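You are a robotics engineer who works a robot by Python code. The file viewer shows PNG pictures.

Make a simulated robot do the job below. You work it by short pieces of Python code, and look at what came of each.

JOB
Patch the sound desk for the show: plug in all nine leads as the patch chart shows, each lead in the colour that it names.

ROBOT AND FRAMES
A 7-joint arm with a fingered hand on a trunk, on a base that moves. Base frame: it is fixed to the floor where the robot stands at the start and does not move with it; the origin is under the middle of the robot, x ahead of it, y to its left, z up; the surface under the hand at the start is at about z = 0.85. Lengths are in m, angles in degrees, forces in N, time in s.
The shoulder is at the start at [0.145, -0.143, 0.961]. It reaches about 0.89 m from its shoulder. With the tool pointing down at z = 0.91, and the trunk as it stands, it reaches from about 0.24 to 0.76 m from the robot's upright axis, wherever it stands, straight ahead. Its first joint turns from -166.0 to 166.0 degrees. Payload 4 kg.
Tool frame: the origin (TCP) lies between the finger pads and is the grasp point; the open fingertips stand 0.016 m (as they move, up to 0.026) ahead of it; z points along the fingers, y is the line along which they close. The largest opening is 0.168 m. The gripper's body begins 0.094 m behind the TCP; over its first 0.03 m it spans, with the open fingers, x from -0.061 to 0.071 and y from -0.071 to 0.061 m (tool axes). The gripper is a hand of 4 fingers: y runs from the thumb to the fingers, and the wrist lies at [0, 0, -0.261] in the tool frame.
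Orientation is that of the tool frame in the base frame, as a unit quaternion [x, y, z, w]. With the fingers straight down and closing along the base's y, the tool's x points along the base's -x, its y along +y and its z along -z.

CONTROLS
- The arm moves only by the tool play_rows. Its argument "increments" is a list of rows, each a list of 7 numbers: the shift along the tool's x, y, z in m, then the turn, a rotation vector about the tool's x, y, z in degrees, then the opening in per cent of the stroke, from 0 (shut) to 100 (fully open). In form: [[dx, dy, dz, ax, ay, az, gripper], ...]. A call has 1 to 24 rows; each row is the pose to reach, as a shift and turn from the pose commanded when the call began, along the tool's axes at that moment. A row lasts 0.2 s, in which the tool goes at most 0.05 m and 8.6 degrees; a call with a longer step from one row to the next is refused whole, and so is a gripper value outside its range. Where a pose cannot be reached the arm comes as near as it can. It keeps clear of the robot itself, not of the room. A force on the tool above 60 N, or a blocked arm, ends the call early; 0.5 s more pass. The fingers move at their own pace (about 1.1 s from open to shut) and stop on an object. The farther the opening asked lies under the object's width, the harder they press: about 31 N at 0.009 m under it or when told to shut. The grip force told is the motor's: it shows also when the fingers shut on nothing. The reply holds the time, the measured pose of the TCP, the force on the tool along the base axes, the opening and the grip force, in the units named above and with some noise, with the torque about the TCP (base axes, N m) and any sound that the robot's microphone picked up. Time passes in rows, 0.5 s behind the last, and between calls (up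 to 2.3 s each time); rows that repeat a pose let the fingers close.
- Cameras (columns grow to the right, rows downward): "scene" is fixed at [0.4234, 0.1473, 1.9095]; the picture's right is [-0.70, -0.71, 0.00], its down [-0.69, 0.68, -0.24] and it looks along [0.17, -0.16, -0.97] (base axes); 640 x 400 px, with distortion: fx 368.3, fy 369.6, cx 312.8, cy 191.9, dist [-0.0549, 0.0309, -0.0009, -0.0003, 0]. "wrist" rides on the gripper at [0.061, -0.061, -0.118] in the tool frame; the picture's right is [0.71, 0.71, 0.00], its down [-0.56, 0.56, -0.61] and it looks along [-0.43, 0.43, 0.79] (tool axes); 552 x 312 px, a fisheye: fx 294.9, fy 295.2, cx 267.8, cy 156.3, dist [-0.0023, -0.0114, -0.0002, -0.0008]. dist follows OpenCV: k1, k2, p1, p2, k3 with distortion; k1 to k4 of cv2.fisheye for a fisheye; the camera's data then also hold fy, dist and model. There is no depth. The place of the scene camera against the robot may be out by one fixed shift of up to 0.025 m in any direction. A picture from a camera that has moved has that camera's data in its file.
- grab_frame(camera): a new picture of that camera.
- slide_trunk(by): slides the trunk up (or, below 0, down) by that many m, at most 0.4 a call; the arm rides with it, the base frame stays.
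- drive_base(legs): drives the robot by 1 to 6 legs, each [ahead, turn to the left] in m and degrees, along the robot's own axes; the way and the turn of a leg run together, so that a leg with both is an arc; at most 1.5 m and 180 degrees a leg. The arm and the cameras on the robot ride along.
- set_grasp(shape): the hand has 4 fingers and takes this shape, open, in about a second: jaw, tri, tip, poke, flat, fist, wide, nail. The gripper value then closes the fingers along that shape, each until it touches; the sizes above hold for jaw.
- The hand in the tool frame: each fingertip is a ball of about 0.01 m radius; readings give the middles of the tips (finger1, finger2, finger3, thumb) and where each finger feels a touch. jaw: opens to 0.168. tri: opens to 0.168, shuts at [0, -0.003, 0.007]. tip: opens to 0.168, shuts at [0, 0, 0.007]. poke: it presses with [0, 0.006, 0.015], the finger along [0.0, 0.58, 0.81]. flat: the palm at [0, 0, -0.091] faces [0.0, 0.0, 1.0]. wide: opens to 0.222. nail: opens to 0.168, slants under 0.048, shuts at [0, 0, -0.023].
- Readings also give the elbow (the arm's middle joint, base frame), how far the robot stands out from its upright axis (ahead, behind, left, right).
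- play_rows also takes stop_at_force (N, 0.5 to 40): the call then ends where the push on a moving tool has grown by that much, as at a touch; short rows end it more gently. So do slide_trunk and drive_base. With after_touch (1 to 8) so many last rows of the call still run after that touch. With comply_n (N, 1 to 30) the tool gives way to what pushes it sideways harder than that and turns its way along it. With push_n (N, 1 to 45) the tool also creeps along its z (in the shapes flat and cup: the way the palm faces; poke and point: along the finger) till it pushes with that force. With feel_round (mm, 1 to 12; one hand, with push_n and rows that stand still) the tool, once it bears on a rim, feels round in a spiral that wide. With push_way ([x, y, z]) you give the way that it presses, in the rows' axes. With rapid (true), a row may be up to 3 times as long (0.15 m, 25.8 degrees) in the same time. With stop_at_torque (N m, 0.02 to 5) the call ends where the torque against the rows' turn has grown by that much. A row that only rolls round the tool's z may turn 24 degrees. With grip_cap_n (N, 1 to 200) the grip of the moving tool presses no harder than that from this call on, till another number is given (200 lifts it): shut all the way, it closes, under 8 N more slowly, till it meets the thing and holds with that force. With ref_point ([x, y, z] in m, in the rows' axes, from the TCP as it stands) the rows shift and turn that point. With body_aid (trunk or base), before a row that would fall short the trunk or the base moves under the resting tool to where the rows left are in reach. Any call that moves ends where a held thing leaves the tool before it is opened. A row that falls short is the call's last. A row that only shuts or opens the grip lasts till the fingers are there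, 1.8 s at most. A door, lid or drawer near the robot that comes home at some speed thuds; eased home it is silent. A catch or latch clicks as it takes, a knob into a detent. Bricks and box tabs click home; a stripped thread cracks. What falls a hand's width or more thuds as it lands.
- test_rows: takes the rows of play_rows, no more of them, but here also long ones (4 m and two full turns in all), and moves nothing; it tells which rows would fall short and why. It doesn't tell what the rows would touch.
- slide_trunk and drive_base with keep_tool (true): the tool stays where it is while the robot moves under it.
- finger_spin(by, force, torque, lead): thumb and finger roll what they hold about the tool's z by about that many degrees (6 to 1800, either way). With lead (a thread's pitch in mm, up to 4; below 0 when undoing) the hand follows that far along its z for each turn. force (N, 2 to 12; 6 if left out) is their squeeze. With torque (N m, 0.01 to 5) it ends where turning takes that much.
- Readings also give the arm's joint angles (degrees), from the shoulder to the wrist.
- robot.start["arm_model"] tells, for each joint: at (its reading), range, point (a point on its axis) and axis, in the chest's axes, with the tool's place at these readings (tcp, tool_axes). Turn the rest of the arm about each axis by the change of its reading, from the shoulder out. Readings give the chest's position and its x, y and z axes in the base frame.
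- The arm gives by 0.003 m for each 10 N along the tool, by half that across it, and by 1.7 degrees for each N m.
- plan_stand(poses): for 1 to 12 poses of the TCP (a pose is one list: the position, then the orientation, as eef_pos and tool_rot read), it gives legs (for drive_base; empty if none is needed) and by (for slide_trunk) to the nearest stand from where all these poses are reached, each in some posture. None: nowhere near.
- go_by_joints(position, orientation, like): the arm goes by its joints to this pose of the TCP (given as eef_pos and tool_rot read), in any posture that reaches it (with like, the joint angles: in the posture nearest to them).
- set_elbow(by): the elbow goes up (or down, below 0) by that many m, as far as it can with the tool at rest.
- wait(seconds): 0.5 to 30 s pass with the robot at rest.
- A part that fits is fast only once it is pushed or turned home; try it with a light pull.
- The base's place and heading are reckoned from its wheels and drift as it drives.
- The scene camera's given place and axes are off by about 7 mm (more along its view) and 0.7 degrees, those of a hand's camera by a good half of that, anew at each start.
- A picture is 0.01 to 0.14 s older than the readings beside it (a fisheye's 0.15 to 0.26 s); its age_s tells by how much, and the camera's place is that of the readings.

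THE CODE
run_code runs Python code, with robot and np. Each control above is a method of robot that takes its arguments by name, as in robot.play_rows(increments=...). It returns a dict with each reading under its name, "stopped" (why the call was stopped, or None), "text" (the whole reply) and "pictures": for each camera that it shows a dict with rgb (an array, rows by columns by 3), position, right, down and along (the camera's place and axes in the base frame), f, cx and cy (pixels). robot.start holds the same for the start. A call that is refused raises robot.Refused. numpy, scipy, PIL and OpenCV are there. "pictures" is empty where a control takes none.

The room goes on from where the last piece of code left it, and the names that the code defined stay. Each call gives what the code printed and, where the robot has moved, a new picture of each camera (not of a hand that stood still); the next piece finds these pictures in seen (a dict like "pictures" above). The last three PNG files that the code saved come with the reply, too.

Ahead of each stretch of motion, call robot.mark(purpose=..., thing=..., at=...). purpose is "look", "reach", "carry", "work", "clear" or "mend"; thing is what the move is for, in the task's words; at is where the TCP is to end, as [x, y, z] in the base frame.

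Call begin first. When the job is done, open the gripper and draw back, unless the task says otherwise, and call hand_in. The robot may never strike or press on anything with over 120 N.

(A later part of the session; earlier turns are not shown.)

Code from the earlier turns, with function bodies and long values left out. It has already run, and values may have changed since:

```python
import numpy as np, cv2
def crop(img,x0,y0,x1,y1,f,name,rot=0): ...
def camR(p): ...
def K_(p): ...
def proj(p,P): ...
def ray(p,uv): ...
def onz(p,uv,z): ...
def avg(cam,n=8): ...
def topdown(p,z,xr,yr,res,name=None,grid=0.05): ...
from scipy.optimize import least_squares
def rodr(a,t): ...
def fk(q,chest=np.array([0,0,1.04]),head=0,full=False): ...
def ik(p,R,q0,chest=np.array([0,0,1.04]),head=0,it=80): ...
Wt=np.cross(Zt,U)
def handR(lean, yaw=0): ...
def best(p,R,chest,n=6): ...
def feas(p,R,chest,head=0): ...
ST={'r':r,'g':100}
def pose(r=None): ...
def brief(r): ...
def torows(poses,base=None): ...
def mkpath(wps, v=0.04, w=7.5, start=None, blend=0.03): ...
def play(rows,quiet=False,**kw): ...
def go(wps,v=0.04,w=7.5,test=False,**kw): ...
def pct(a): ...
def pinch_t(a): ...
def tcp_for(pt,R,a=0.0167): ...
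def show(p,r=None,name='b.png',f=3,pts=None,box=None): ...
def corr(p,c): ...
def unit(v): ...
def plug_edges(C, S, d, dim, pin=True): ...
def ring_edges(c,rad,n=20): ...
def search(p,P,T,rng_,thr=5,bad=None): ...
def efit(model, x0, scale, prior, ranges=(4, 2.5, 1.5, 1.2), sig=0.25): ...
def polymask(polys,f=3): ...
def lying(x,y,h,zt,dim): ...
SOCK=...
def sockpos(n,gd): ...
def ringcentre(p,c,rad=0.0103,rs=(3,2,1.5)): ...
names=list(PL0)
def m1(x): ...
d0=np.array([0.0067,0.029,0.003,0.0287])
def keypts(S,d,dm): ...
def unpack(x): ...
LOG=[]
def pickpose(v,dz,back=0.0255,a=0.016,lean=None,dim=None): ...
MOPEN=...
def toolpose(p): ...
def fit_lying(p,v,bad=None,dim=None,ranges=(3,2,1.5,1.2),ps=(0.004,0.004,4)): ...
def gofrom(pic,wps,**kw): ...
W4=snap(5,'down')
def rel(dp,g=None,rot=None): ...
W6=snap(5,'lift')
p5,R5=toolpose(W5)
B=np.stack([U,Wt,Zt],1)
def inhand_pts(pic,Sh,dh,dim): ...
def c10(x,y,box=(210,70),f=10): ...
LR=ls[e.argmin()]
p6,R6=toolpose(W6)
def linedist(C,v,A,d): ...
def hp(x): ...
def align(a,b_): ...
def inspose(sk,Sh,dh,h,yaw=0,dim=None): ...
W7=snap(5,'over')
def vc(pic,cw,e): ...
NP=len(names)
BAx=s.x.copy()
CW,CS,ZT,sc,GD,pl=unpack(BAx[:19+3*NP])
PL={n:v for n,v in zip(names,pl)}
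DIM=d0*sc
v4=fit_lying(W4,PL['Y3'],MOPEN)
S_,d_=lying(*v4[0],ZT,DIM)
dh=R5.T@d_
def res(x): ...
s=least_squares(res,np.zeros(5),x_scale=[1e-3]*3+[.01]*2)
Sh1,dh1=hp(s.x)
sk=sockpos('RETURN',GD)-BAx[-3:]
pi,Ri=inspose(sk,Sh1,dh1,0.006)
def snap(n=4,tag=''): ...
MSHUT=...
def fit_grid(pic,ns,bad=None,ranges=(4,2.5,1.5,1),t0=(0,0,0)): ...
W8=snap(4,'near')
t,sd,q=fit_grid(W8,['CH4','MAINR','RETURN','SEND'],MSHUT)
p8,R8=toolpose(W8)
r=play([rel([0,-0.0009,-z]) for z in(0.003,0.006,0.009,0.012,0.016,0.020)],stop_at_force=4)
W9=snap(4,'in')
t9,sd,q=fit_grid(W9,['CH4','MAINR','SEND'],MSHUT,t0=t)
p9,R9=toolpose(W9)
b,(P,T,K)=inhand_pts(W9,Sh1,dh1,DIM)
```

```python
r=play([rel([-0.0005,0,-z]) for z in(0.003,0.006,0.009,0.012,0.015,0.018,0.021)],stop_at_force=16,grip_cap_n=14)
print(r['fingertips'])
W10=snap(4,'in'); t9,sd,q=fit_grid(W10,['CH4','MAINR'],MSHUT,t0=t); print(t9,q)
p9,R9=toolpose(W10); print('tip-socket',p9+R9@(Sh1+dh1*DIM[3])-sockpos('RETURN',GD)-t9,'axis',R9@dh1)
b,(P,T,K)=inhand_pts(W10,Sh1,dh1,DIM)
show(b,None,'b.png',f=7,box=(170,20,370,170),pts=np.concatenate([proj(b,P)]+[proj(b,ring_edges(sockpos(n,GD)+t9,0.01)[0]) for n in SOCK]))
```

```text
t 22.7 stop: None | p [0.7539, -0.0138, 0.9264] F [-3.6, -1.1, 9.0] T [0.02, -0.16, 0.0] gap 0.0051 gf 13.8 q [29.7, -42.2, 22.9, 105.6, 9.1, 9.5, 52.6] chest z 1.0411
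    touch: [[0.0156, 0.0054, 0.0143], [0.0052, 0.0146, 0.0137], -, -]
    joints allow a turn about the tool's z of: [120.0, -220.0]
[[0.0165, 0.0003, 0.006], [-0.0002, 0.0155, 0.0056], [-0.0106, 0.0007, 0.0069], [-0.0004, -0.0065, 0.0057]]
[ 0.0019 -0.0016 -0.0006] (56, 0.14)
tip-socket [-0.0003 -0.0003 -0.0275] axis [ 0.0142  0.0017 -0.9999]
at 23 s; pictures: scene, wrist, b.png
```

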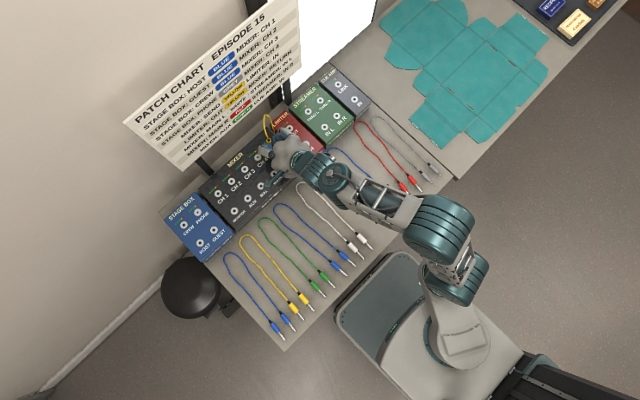

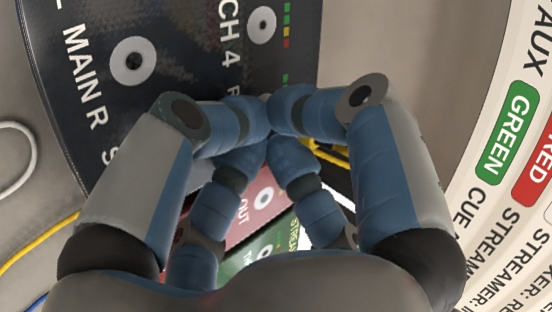

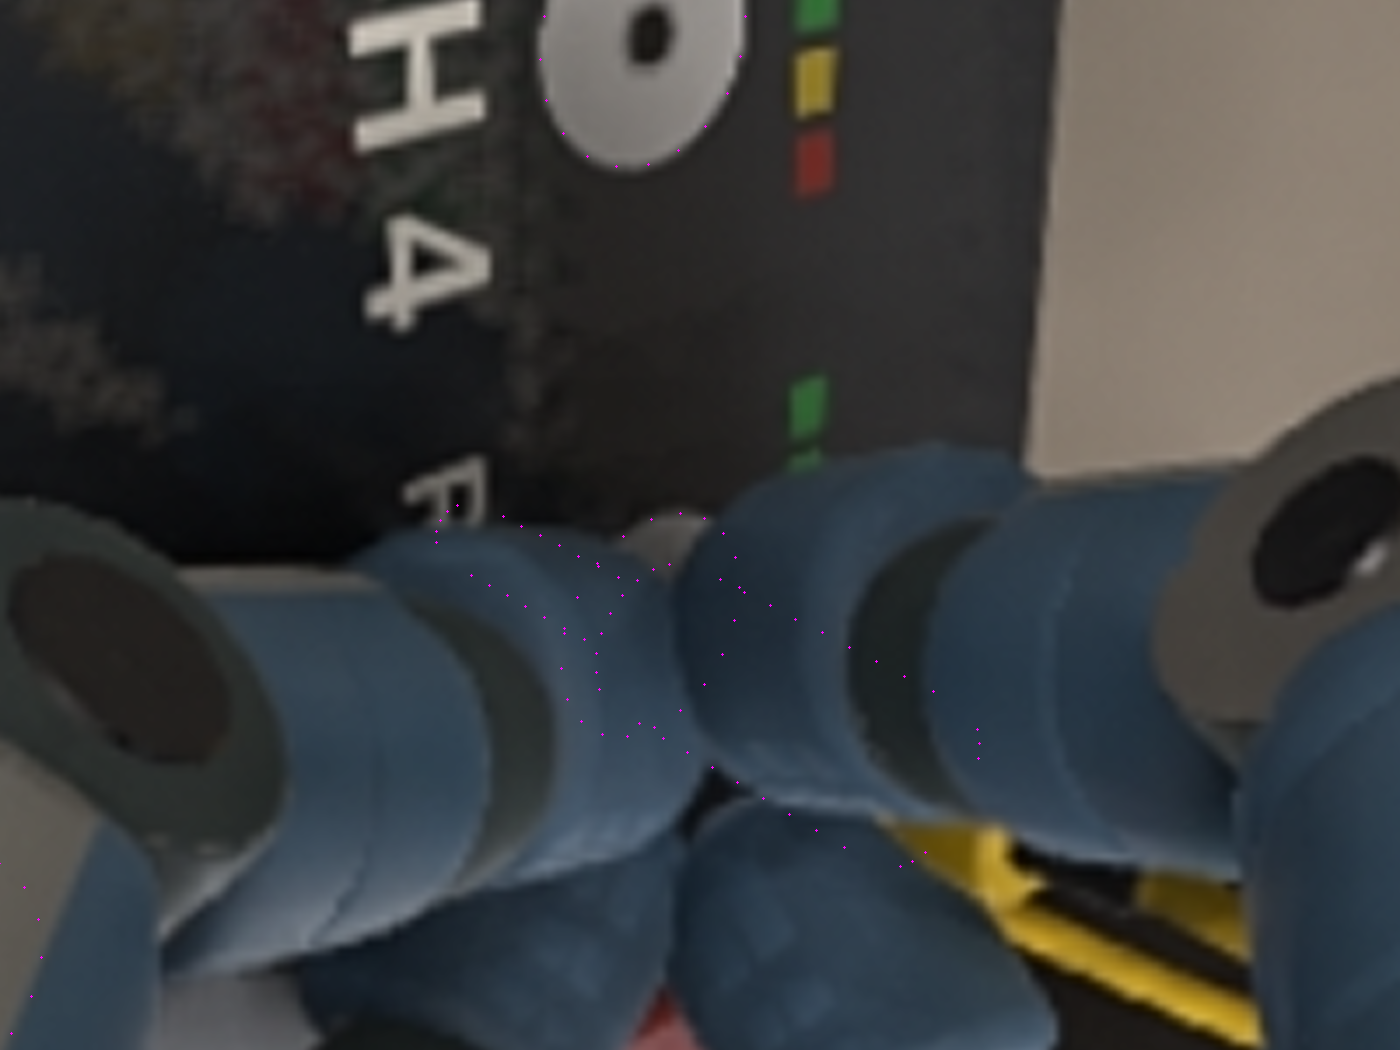

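```python
b=corr(W10,CW); skv=sockpos('RETURN',GD)+t9
hs=np.linspace(0,0.03,301)
e=np.linalg.norm(proj(b,skv+np.outer(hs+LR,[0,0,1]))-c10(1140,893,(170,20),7),axis=1); hsh=hs[e.argmin()]; print('shoulder above socket',hsh,e.min())
P,T,K=plug_edges(b['position'],skv+[0,0,hsh],np.array([0,0,-1.]),DIM)
show(b,None,'b.png',f=7,box=(170,60,370,200),pts=np.r_[proj(b,P),[proj(b,skv+[0,0,hsh+LR])]])
tp=np.array(r['fingertips']); print('balls rel socket',(p9+tp@R9.T-skv))
S=avg('scene',3); crop(S['rgb'],230,90,330,190,10,'a.png')
```

```text
shoulder above socket 0.010899999999999998 0.07338505228823558
balls rel socket [[-0.0083  0.0113  0.0273]
 [-0.0095 -0.0113  0.0271]
 [-0.0217 -0.0082  0.014 ]
 [-0.0209  0.0041  0.0162]]
at 23 s; pictures: b.png, a.png
```

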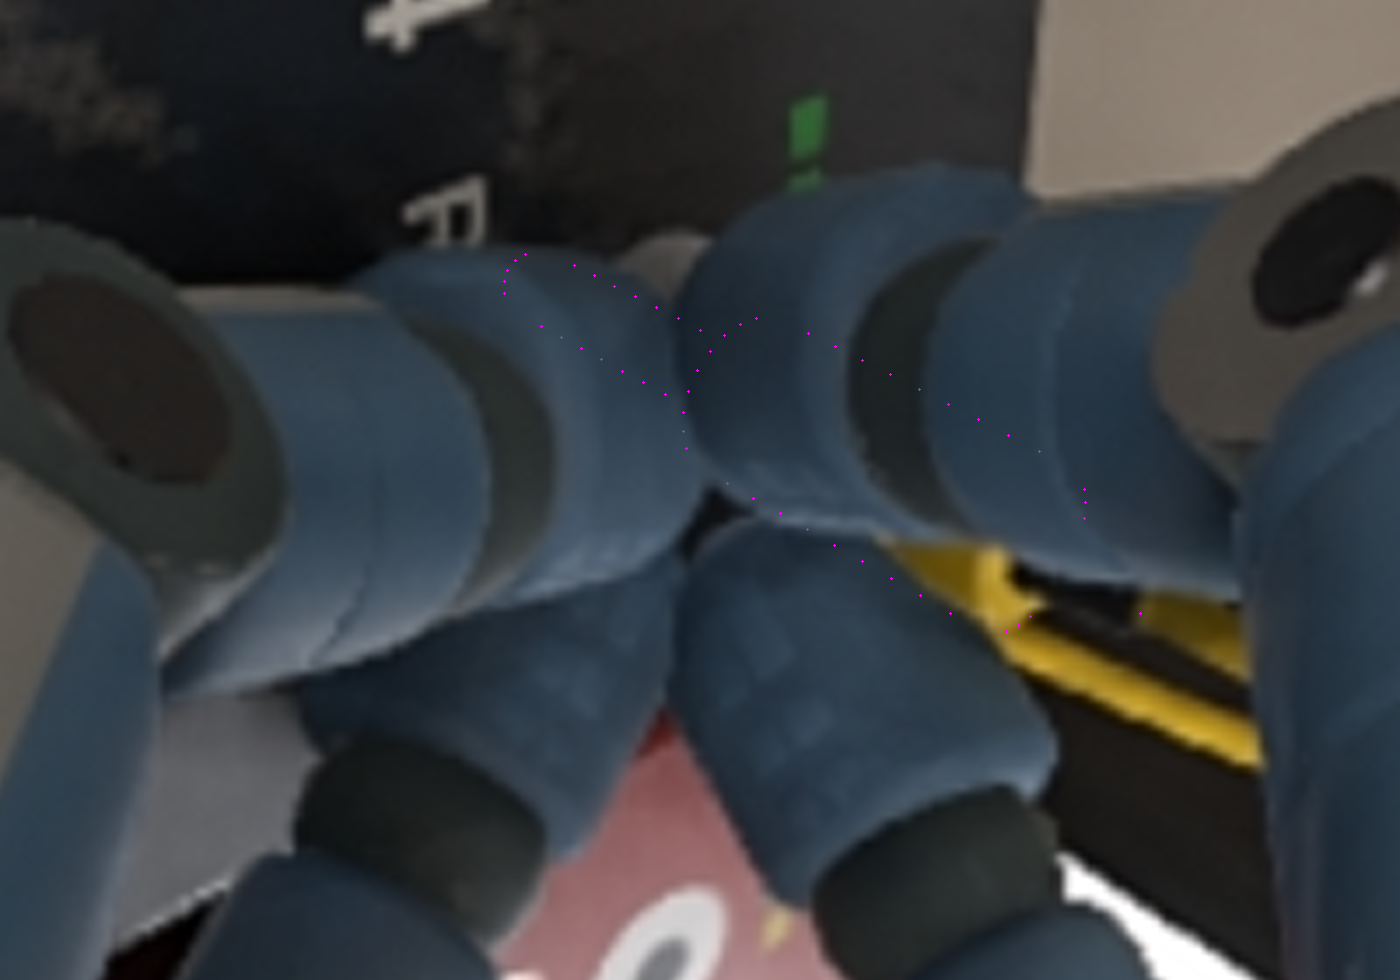

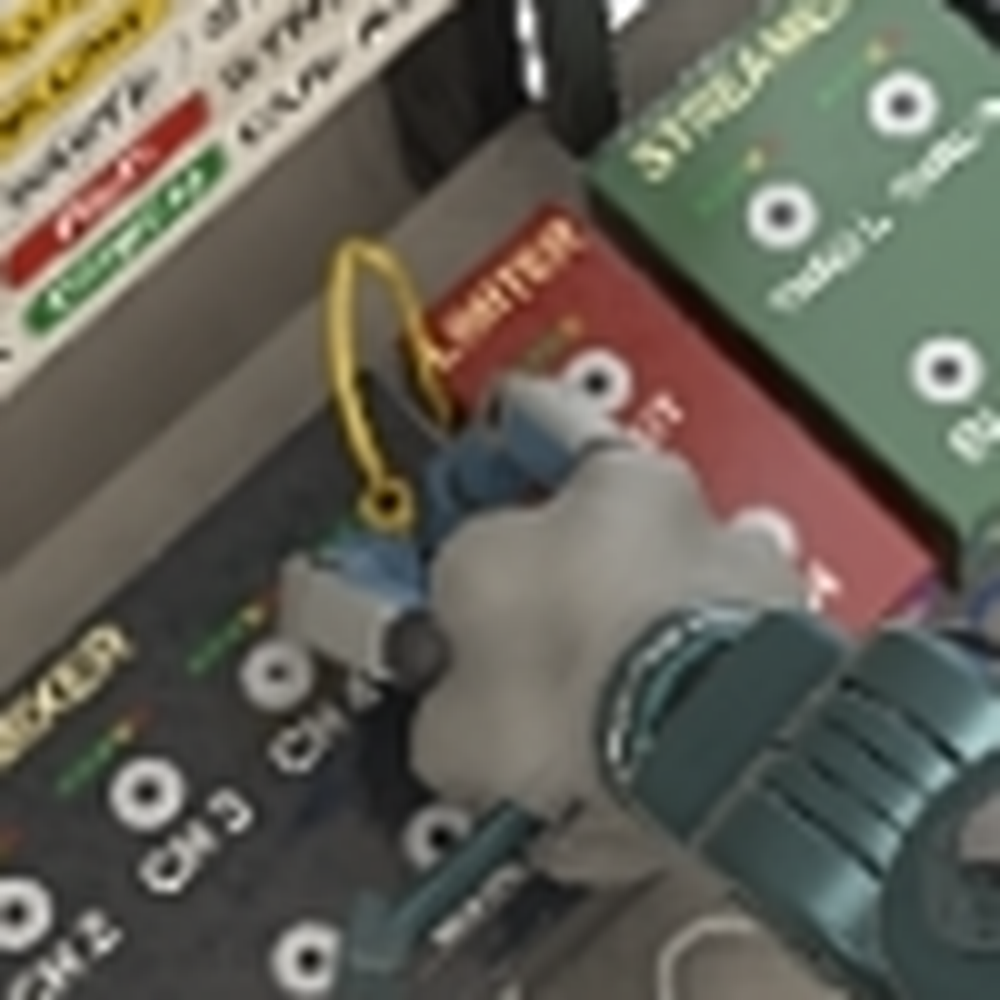

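```python
pc,Rc=toolpose(W9); pc=pc+[-0.0005,0,-0.0214]
skv=sockpos('RETURN',GD)+[0.0008,-0.0015,0.0004]
tg=tcp_for(skv+[-0.001,0,hsh+DIM[1]+0.010],Rc,a=0.010); D=tg-pc; print(D)
r=play([rel([-0.001,0,0.004],17),rel([0.001,0,0.014],17),rel([D[0]-0.002,D[1],D[2]-0.003],17),rel(D,17),rel(D,0),rel(D,0)],grip_cap_n=10)
print(r['fingertips'])
W11=snap(4,'collar'); t9,sd,q=fit_grid(W11,['CH4','MAINR'],MSHUT,t0=t); print(t9,q)
b=corr(W11,CW); skv=sockpos('RETURN',GD)+t9; p9,R9=toolpose(W11)
P,T,K=plug_edges(b['position'],skv+[0,0,hsh],np.array([0,0,-1.]),DIM)
show(b,None,'b.png',f=7,box=(170,40,370,180),pts=np.r_[proj(b,P),[proj(b,skv+[0,0,hsh+LR])]])
print('balls rel socket',(p9+np.array(r['fingertips'])@R9.T-skv))
```

```text
[0.0071 0.0002 0.0299]
t 25.9 stop: None | p [0.7619, -0.0139, 0.9537] F [-0.3, -1.1, 0.3] T [0.01, 0.03, -0.01] gap 0.0 gf 7.1 q [28.7, -40.6, 21.3, 101.7, 8.8, 15.4, 51.3] chest z 1.041
    mean force: [-0.95, 0.07, 0.43]
    touch: [[0.0095, 0.0027, 0.0084], [0.0042, 0.0098, 0.0082], -, -]
    joints allow a turn about the tool's z of: [120.0, -220.0]
[[0.0141, 0.0008, 0.007], [-0.0003, 0.0155, 0.0073], [-0.009, -0.0001, 0.0083], [0.0005, -0.0094, 0.007]]
[ 0.0002 -0.0018  0.0002] (56, 0.12)
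balls rel socket [[-0.0014  0.0099  0.0512]
 [-0.0011 -0.0107  0.0514]
 [-0.0131 -0.0059  0.039 ]
 [-0.0138  0.0074  0.0399]]
at 26 s; pictures: scene, wrist, b.png
```

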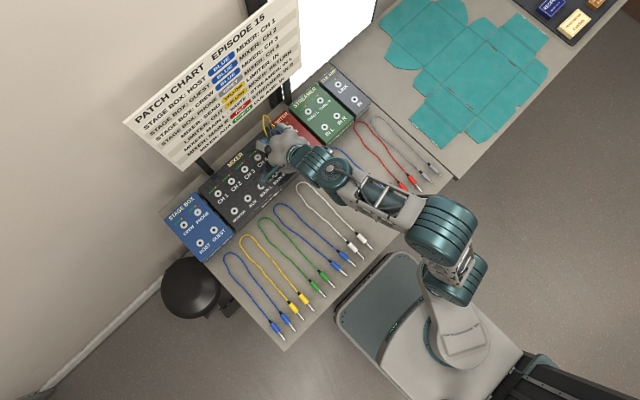

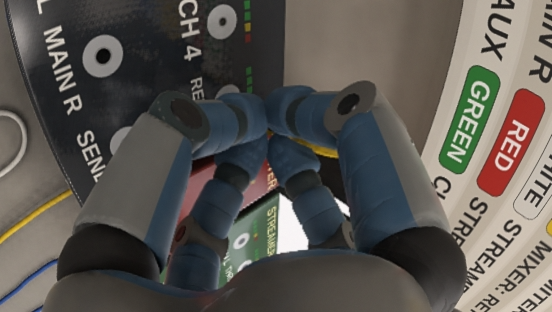

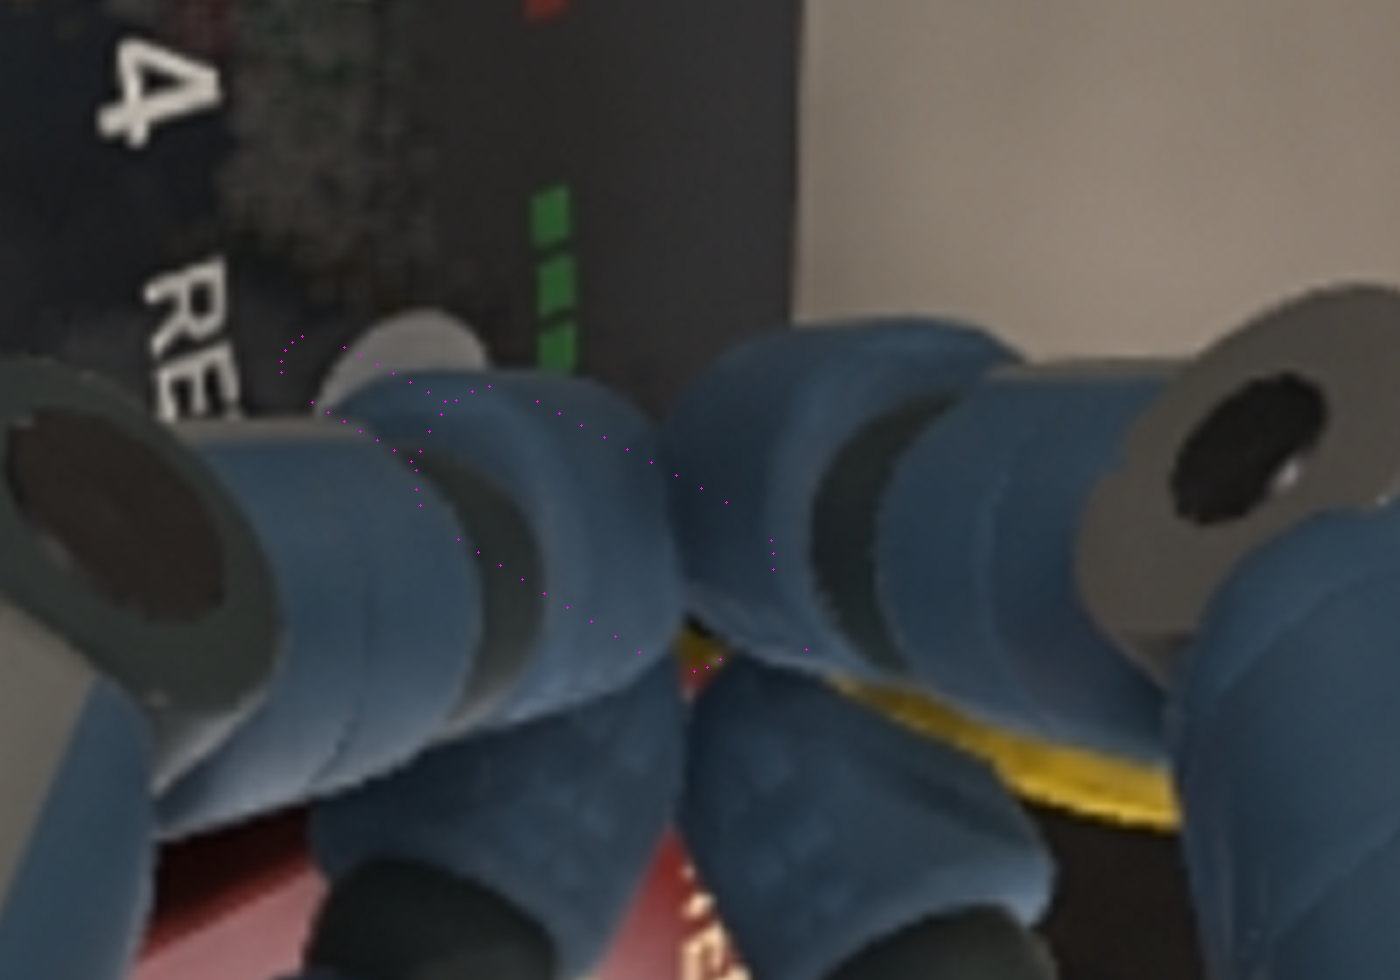

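```python
r=play([rel([0.0004*i,0,-0.0025*i]) for i in range(1,10)],stop_at_force=22,grip_cap_n=30)
print(r['fingertips'])
W12=snap(4,'home'); t9,sd,q=fit_grid(W12,['CH4','MAINR'],MSHUT,t0=t); print(t9,q)
b=corr(W12,CW); skv=sockpos('RETURN',GD)+t9; p9,R9=toolpose(W12)
P,T,K=plug_edges(b['position'],skv,np.array([0,0,-1.]),DIM)
show(b,None,'b.png',f=7,box=(170,40,370,180),pts=np.r_[proj(b,P),[proj(b,skv+[0,0,LR])]])
print('balls rel socket',(p9+np.array(r['fingertips'])@R9.T-skv))
```

```text
t 28.1 stop: stopped in row 8: the force on the tool changed by as much as was asked; the commanded pose now lies on the row's line, as far along as the tool got | p [0.7609, -0.014, 0.9503] F [-8.7, -0.1, 5.6] T [0.02, -0.07, 0.01] gap 0.0 gf 4.8 q [28.7, -40.6, 21.5, 102.7, 8.7, 13.7, 51.6] chest z 1.0413
    touch: [[0.0083, 0.0042, 0.0094], [0.0049, 0.0088, 0.0087], -, -]
    joints allow a turn about the tool's z of: [120.0, -220.0]
    stopped in row 8: the force on the tool changed by as much as was asked; the commanded pose now lies on the row's line, as far along as the tool got
[[0.0125, -0.0009, 0.0063], [0.0002, 0.0124, 0.0045], [-0.009, -0.0001, 0.0083], [-0.0004, -0.008, 0.0078]]
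[ 0.0004 -0.0008  0.0009] (56, 0.14)
balls rel socket [[-0.0043  0.0098  0.0473]
 [-0.0051 -0.0083  0.0493]
 [-0.0137 -0.0061  0.036 ]
 [-0.0137  0.0056  0.0367]]
at 28 s; pictures: scene, wrist, b.png
```

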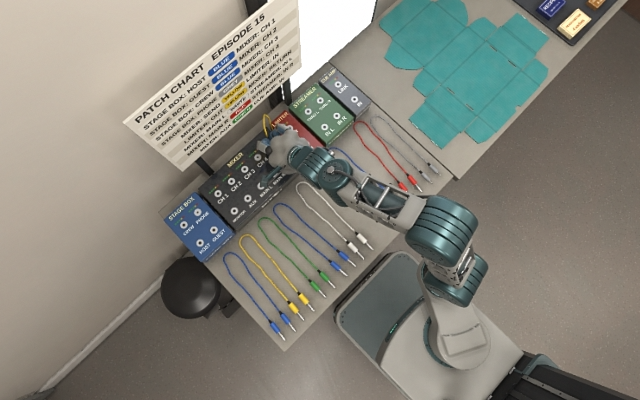

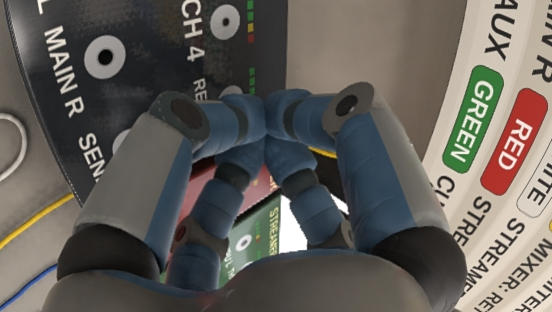

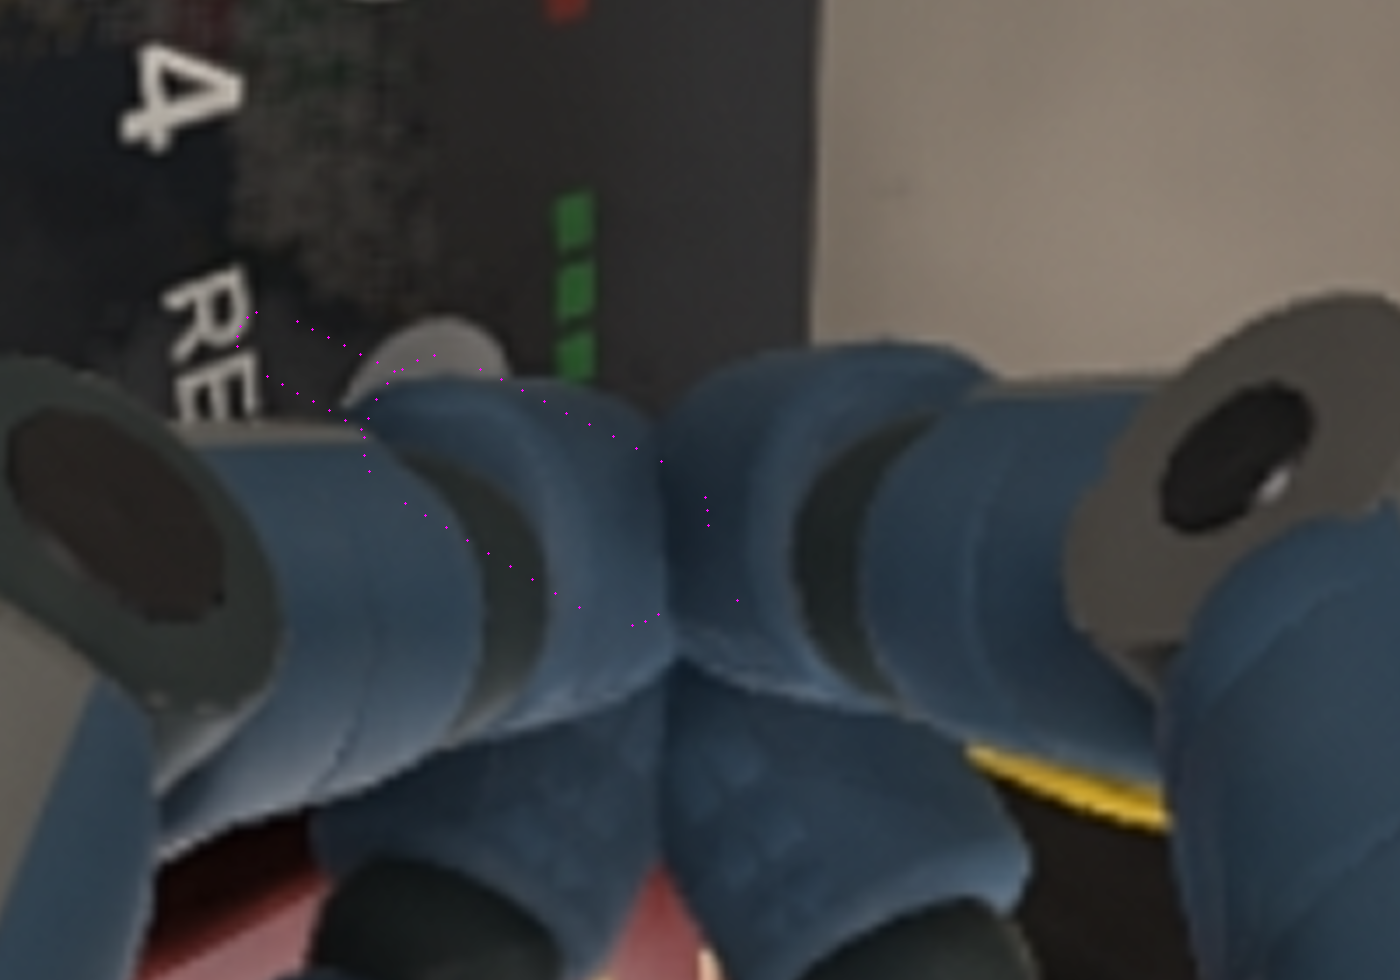

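```python
r=play([rel([0,0,0.002],15),rel([0,0,0.002],15),rel([0,0,0.002],15)])
print(r['fingertips'])
W13=snap(4,'open'); t9,sd,q=fit_grid(W13,['CH4','MAINR'],MSHUT,t0=t); print(t9,q)
b=corr(W13,CW); skv=sockpos('RETURN',GD)+t9; p9,R9=toolpose(W13)
P,T,K=plug_edges(b['position'],skv+[0,0,hsh],np.array([0,0,-1.]),DIM)
show(b,None,'b.png',f=7,box=(170,40,370,180),pts=np.r_[proj(b,P),[proj(b,skv+[0,0,hsh+LR])]])
print('balls rel socket',(p9+np.array(r['fingertips'])@R9.T-skv))
```

```text
t 29.1 stop: None | p [0.7648, -0.0137, 0.9497] F [-0.3, 0.6, 0.4] T [0.02, -0.01, 0.0] gap 0.0247 gf 0.0 q [28.4, -40.0, 21.9, 101.6, 8.5, 14.9, 51.4] chest z 1.0409
    mean force: [-2.0, -0.01, 0.23]
    joints allow a turn about the tool's z of: [120.0, -220.0]
[[0.0226, 0.0005, 0.0063], [-0.0008, 0.0224, 0.0069], [-0.0217, -0.0001, 0.0074], [0.0003, -0.022, 0.0065]]
[-0.     -0.0001 -0.0002] (56, 0.13)
balls rel socket [[ 0.0047  0.0158  0.0516]
 [ 0.0042 -0.0163  0.0506]
 [-0.0182 -0.0152  0.0296]
 [-0.0187  0.0159  0.0302]]
at 29 s; pictures: scene, wrist, b.png
```

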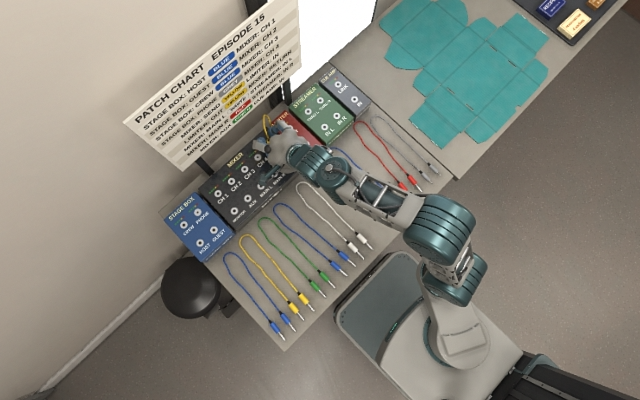

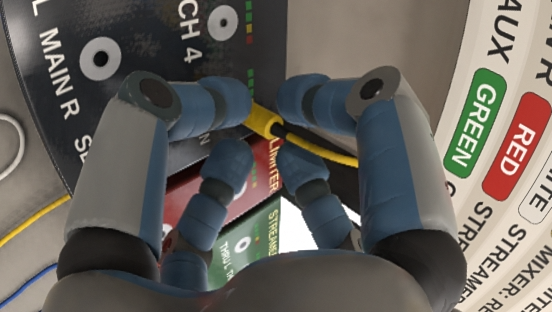

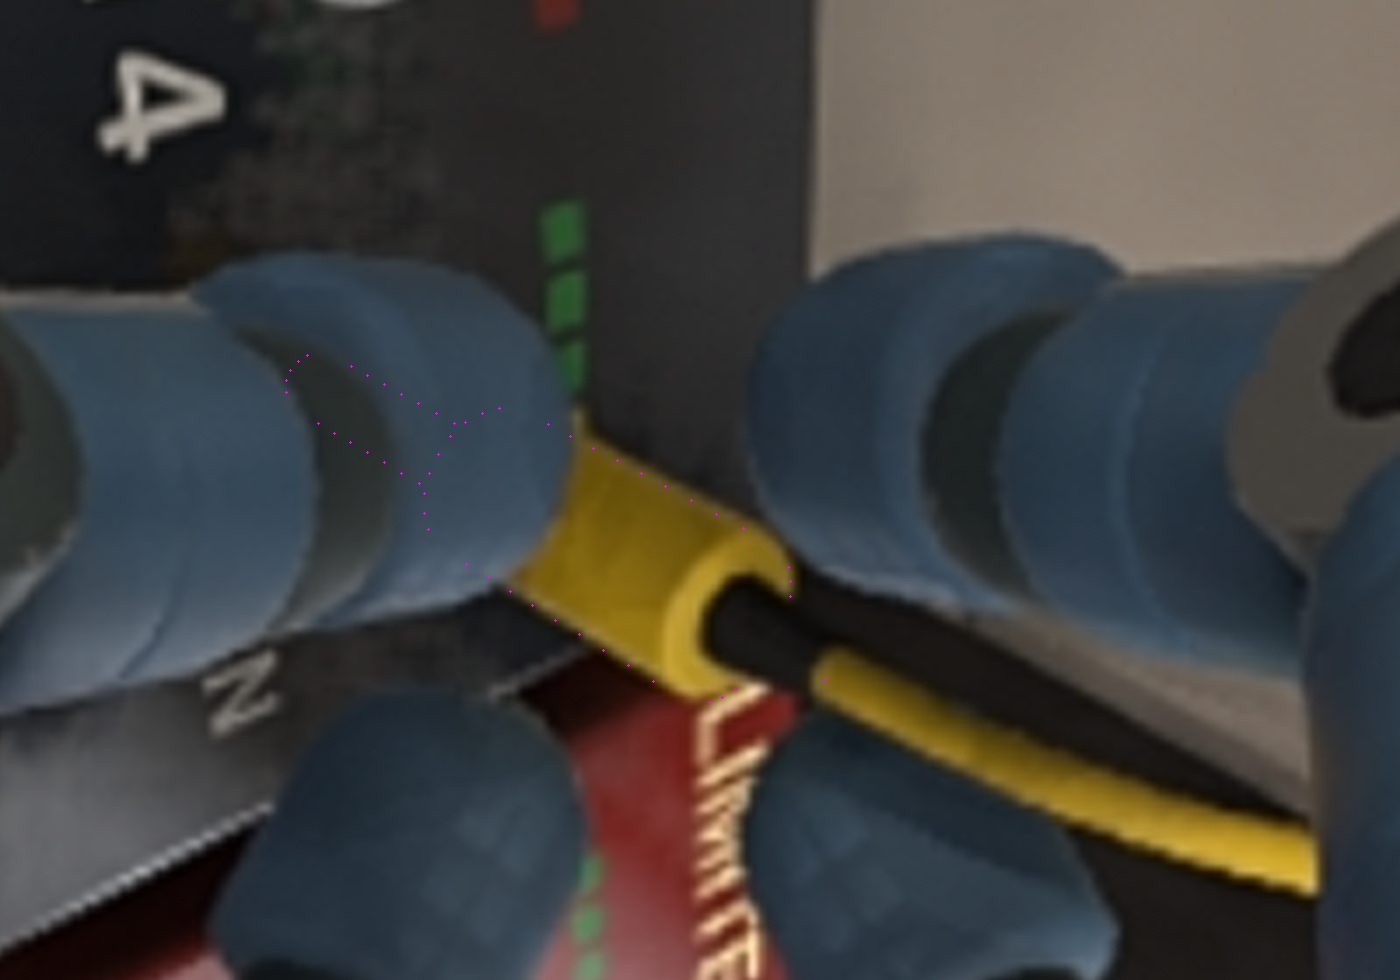

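```python
tg=tcp_for(skv+[0,0,0.0105+DIM[1]+0.0095],R9,a=0.0115); D=tg-p9; print(D)
r=play([rel(D,8),rel(D,8)])
print(r['fingertips'])
_,Rb=pose(); down=(Rb.T@[0,0,-1.]).tolist()
r=play([rel([0,0,0],8)]*10,push_n=12,push_way=down,comply_n=1.5)
print(r['fingertips'])
W14=snap(4,'push'); t9,sd,q=fit_grid(W14,['CH4','MAINR'],MSHUT,t0=t); print(t9,q)
b=corr(W14,CW); skv=sockpos('RETURN',GD)+t9; p9,R9=toolpose(W14)
P,T,K=plug_edges(b['position'],skv,np.array([0,0,-1.]),DIM)
show(b,None,'b.png',f=7,box=(170,40,370,180),pts=np.r_[proj(b,P),[proj(b,skv+[0,0,LR])]])
print('balls rel socket',(p9+np.array(r['fingertips'])@R9.T-skv), 'axis',R9@dh1)
```

```text
[-0.0015 -0.0001  0.0014]
t 30.0 stop: None | p [0.761, -0.0136, 0.9506] F [0.1, 0.3, 0.4] T [0.02, -0.01, 0.0] gap 0.013 gf 0.0 q [28.5, -40.2, 21.4, 102.1, 8.6, 15.0, 51.4] chest z 1.0409
    touch: [[0.0098, 0.0045, 0.0063], [0.0063, 0.0101, 0.0073], -, -]
    joints allow a turn about the tool's z of: [120.0, -220.0]
[[0.016, 0.0003, 0.0075], [0.0004, 0.0166, 0.0071], [-0.015, -0.0012, 0.0062], [-0.0002, -0.0156, 0.0066]]
t 32.5 stop: None | p [0.7643, -0.0142, 0.9457] F [0.0, 0.4, 12.3] T [-0.02, -0.18, -0.03] gap 0.0126 gf 0.0 q [28.7, -40.5, 22.1, 103.3, 8.7, 11.9, 51.9] chest z 1.0416
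    mean force: [-1.01, -0.35, 9.02]
    touch: [[0.0113, 0.0024, 0.01], [0.0017, 0.0119, 0.0107], -, -]
    joints allow a turn about the tool's z of: [120.0, -220.0]
[[0.0163, 0.0001, 0.0068], [0.0002, 0.0183, 0.0069], [-0.0166, 0.0, 0.0065], [-0.0002, -0.0156, 0.0066]]
[ 0.0006 -0.0018  0.0016] (56, 0.15)
balls rel socket [[ 0.0001  0.0117  0.0441]
 [ 0.0011 -0.0125  0.0452]
 [-0.0172 -0.0115  0.0284]
 [-0.0166  0.0111  0.0286]] axis [ 0.0265  0.0034 -0.9996]
at 32 s; pictures: scene, wrist, b.png
```

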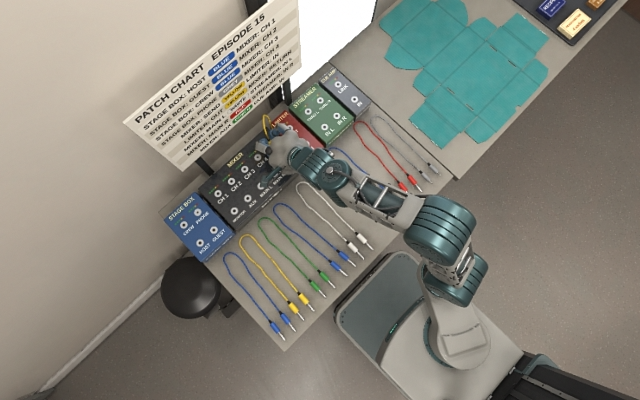

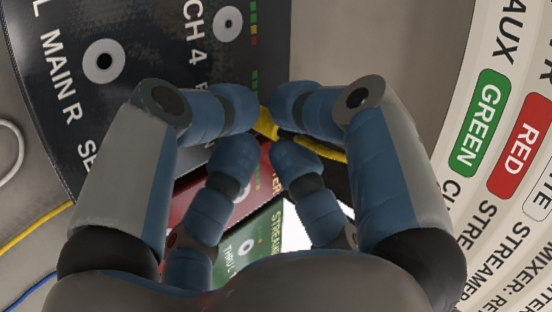

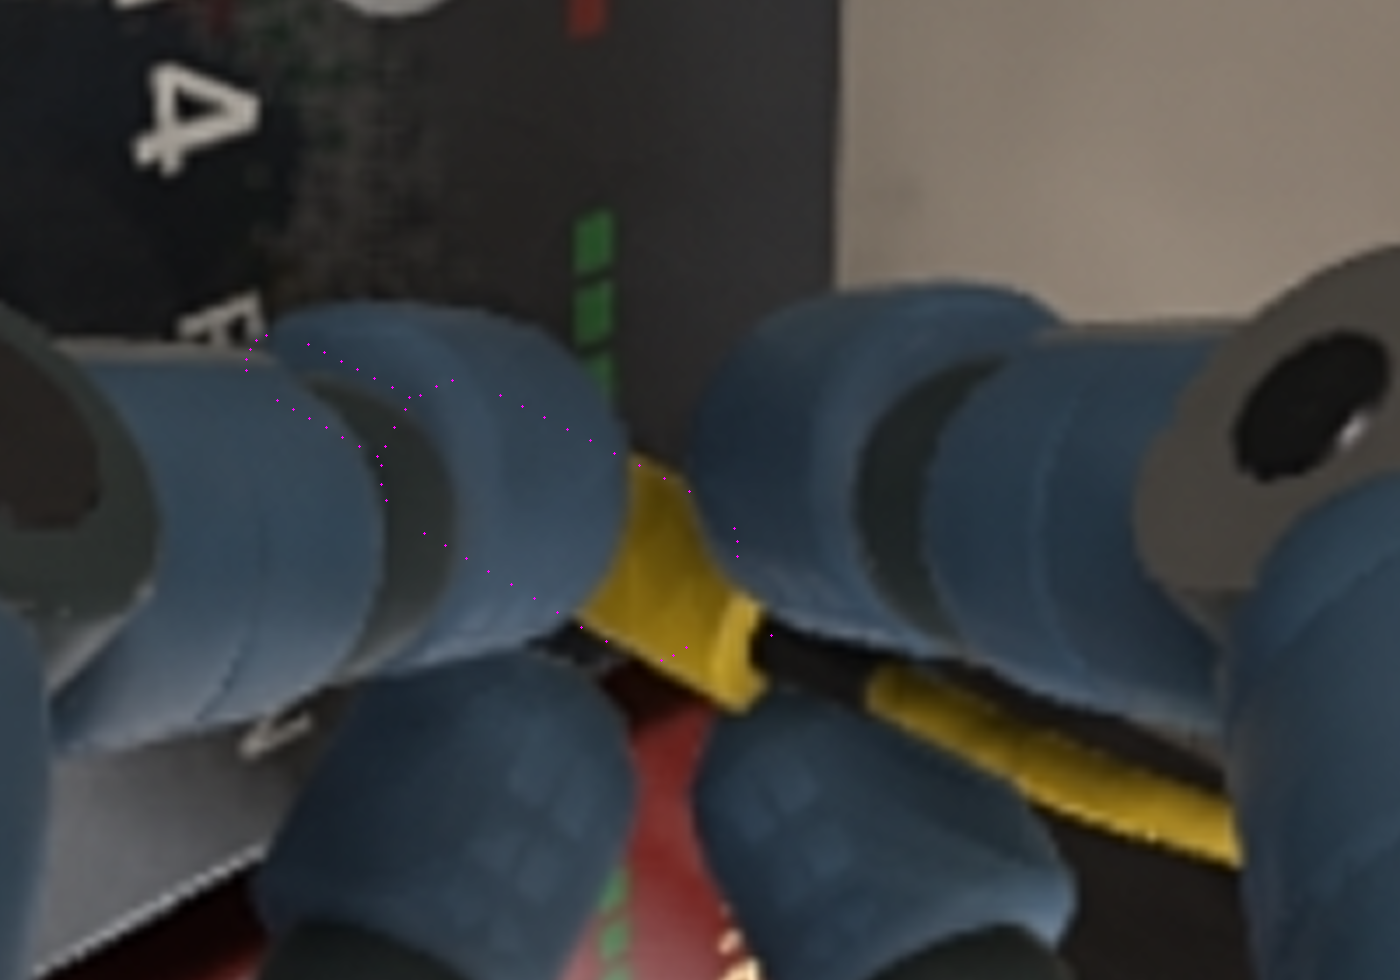

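```python
_,Rb=pose(); down=(Rb.T@[0,0,-1.]).tolist()
r=play([rel([0,0,0],5.5)]*8,push_n=22,push_way=down,comply_n=2)
print(r['fingertips'])
W14=snap(4,'push'); t9,sd,q=fit_grid(W14,['CH4','MAINR'],MSHUT,t0=t); print(t9,q)
b=corr(W14,CW); skv=sockpos('RETURN',GD)+t9; p9,R9=toolpose(W14)
P,T,K=plug_edges(b['position'],skv,np.array([0,0,-1.]),DIM)
show(b,None,'b.png',f=7,box=(170,40,370,180),pts=np.r_[proj(b,P),[proj(b,skv+[0,0,LR])]])
print('balls rel socket',(p9+np.array(r['fingertips'])@R9.T-skv), 'axis',R9@dh1)
```

```text
t 34.6 stop: None | p [0.7626, -0.0149, 0.9337] F [-1.2, 0.7, 21.4] T [-0.01, -0.3, 0.0] gap 0.0138 gf 7.6 q [28.9, -41.1, 23.2, 105.3, 9.1, 7.6, 52.5] chest z 1.0407
    mean force: [-0.89, 0.15, 15.5]
    touch: [[0.0122, 0.003, 0.0097], [0.0027, 0.0139, 0.0096], -, -]
    joints allow a turn about the tool's z of: [120.0, -220.0]
    heard: snap
[[0.0163, 0.0001, 0.0068], [0.0002, 0.0183, 0.0069], [-0.0099, -0.0006, 0.0046], [-0.0003, -0.0115, 0.0049]]
[ 0.0001 -0.001  -0.0002] (56, 0.13)
balls rel socket [[-0.0005  0.0118  0.0329]
 [ 0.0004 -0.0125  0.034 ]
 [-0.0157 -0.0062  0.0211]
 [-0.016   0.0083  0.0202]] axis [ 0.0496  0.0034 -0.9988]
at 35 s; pictures: scene, wrist, b.png
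```

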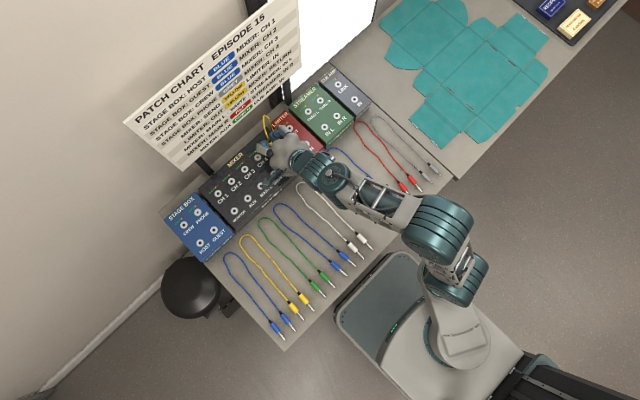

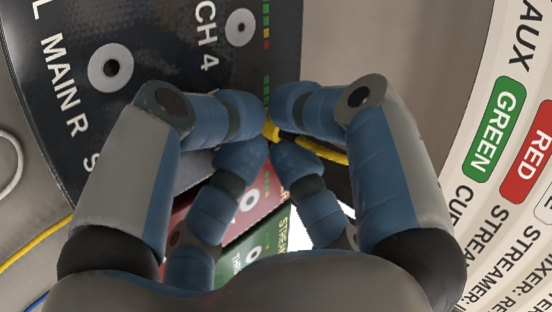

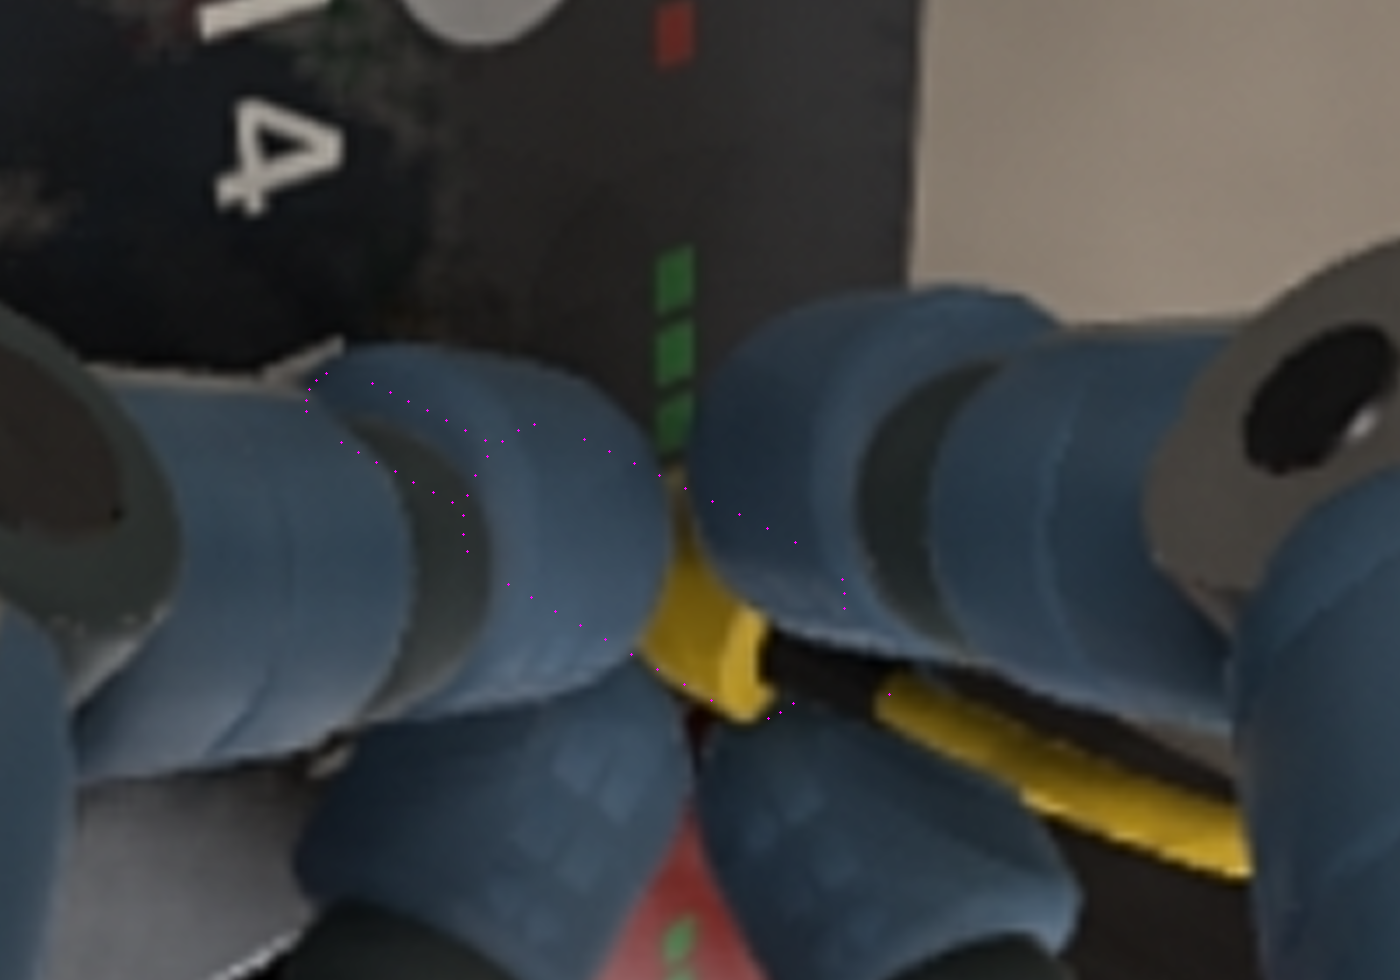

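```python
_,Rb=pose(); up=(Rb.T@[0,0,1.]).tolist()
r=play([rel([0,0,0],0)]*6,push_n=3,push_way=up,comply_n=2,grip_cap_n=10)
print(r['fingertips'])
W15=snap(4,'pull'); t9,sd,q=fit_grid(W15,['CH4','MAINR'],MSHUT,t0=t); print(t9,q)
b=corr(W15,CW); skv=sockpos('RETURN',GD)+t9; p9,R9=toolpose(W15)
P,T,K=plug_edges(b['position'],skv,np.array([0,0,-1.]),DIM)
show(b,None,'b.png',f=5,box=(170,40,370,180),pts=np.r_[proj(b,P),[proj(b,skv+[0,0,LR])]])
print('balls rel socket',(p9+np.array(r['fingertips'])@R9.T-skv), 'axis',R9@dh1)
```

```text
t 40.7 stop: None | p [0.7624, -0.0143, 0.9316] F [-1.2, -0.2, 20.8] T [-0.03, -0.22, 0.03] gap 0.0139 gf 10.0 q [29.6, -43.1, 23.0, 110.0, 11.0, -1.4, 53.7] chest z 1.0407
    mean force: [-0.85, 0.27, 20.11]
    touch: [[0.0116, 0.0019, 0.0086], [0.0015, 0.0117, 0.0088], -, -]
    joints allow a turn about the tool's z of: [120.0, -220.0]
[[0.0163, 0.0001, 0.0068], [0.0002, 0.0183, 0.0069], [-0.0085, -0.0001, 0.0043], [0.0, -0.0118, 0.0049]]
[-0.0006 -0.0012  0.0003] (56, 0.12)
balls rel socket [[-0.0006  0.0117  0.0329]
 [ 0.0003 -0.0125  0.0343]
 [-0.014  -0.0057  0.0212]
 [-0.015   0.0085  0.0189]] axis [ 0.1362 -0.0053 -0.9907]
at 44 s; pictures: scene, wrist, b.png
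```

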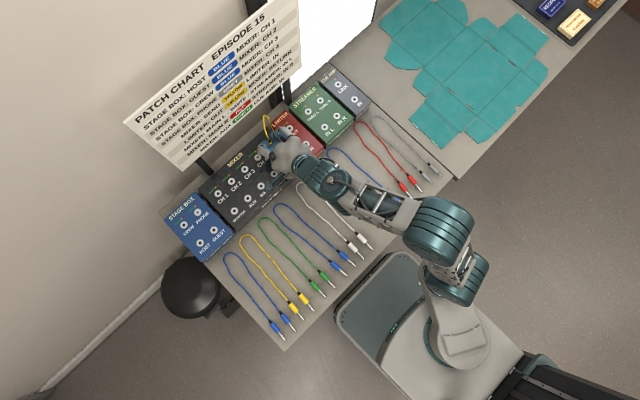

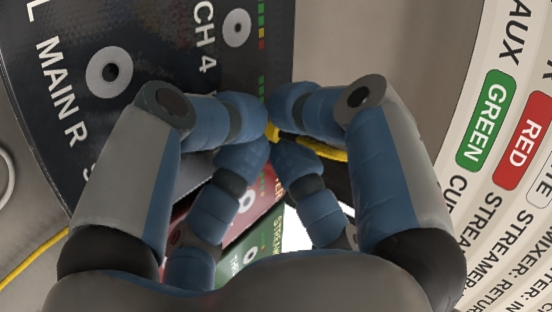

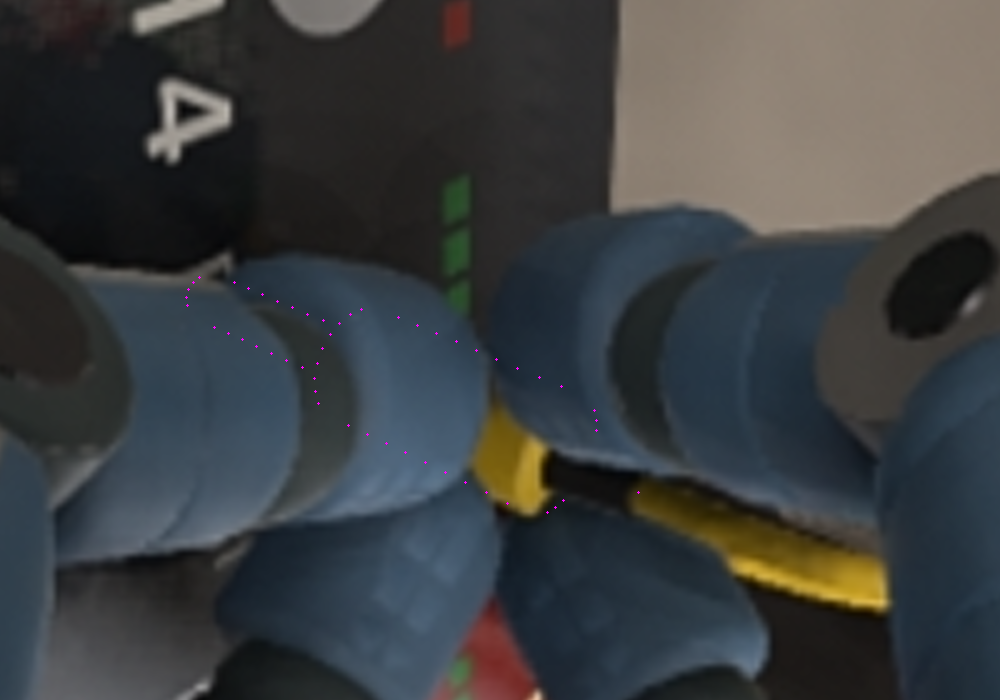

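```python
r=play([rel([0,0,z],0) for z in(0.004,0.008,0.011,0.011,0.011)])
print(r['fingertips'])
W15=snap(4,'pull'); t9,sd,q=fit_grid(W15,['CH4','MAINR'],MSHUT,t0=t); print(t9,q)
b=corr(W15,CW); skv=sockpos('RETURN',GD)+t9; p9,R9=toolpose(W15)
P,T,K=plug_edges(b['position'],skv,np.array([0,0,-1.]),DIM)
show(b,None,'b.png',f=5,box=(170,40,370,180),pts=np.r_[proj(b,P),[proj(b,skv+[0,0,LR])]])
print('balls rel socket',(p9+np.array(r['fingertips'])@R9.T-skv), 'axis',R9@dh1)
```

```text
t 46.8 stop: None | p [0.7624, -0.0147, 0.9341] F [0.8, 1.3, 4.0] T [-0.04, -0.1, 0.02] gap 0.0124 gf 5.0 q [29.4, -42.7, 22.4, 109.3, 10.7, 0.8, 53.3] chest z 1.0408
    mean force: [0.5, 0.67, 5.75]
    touch: [[0.0103, 0.0019, 0.0099], [0.0009, 0.0111, 0.0098], -, -]
    joints allow a turn about the tool's z of: [120.0, -220.0]
[[0.0163, 0.0001, 0.0068], [0.0005, 0.0162, 0.0071], [-0.0099, -0.0001, 0.0033], [0.0001, -0.0119, 0.0051]]
[0.0009 0.0001 0.0009] (56, 0.14)
balls rel socket [[-0.0008  0.0117  0.0343]
 [-0.0005 -0.0108  0.0345]
 [-0.0158 -0.0067  0.0228]
 [-0.0152  0.0086  0.0205]] axis [ 0.1169 -0.0042 -0.9931]
at 50 s; pictures: scene, wrist, b.png
```

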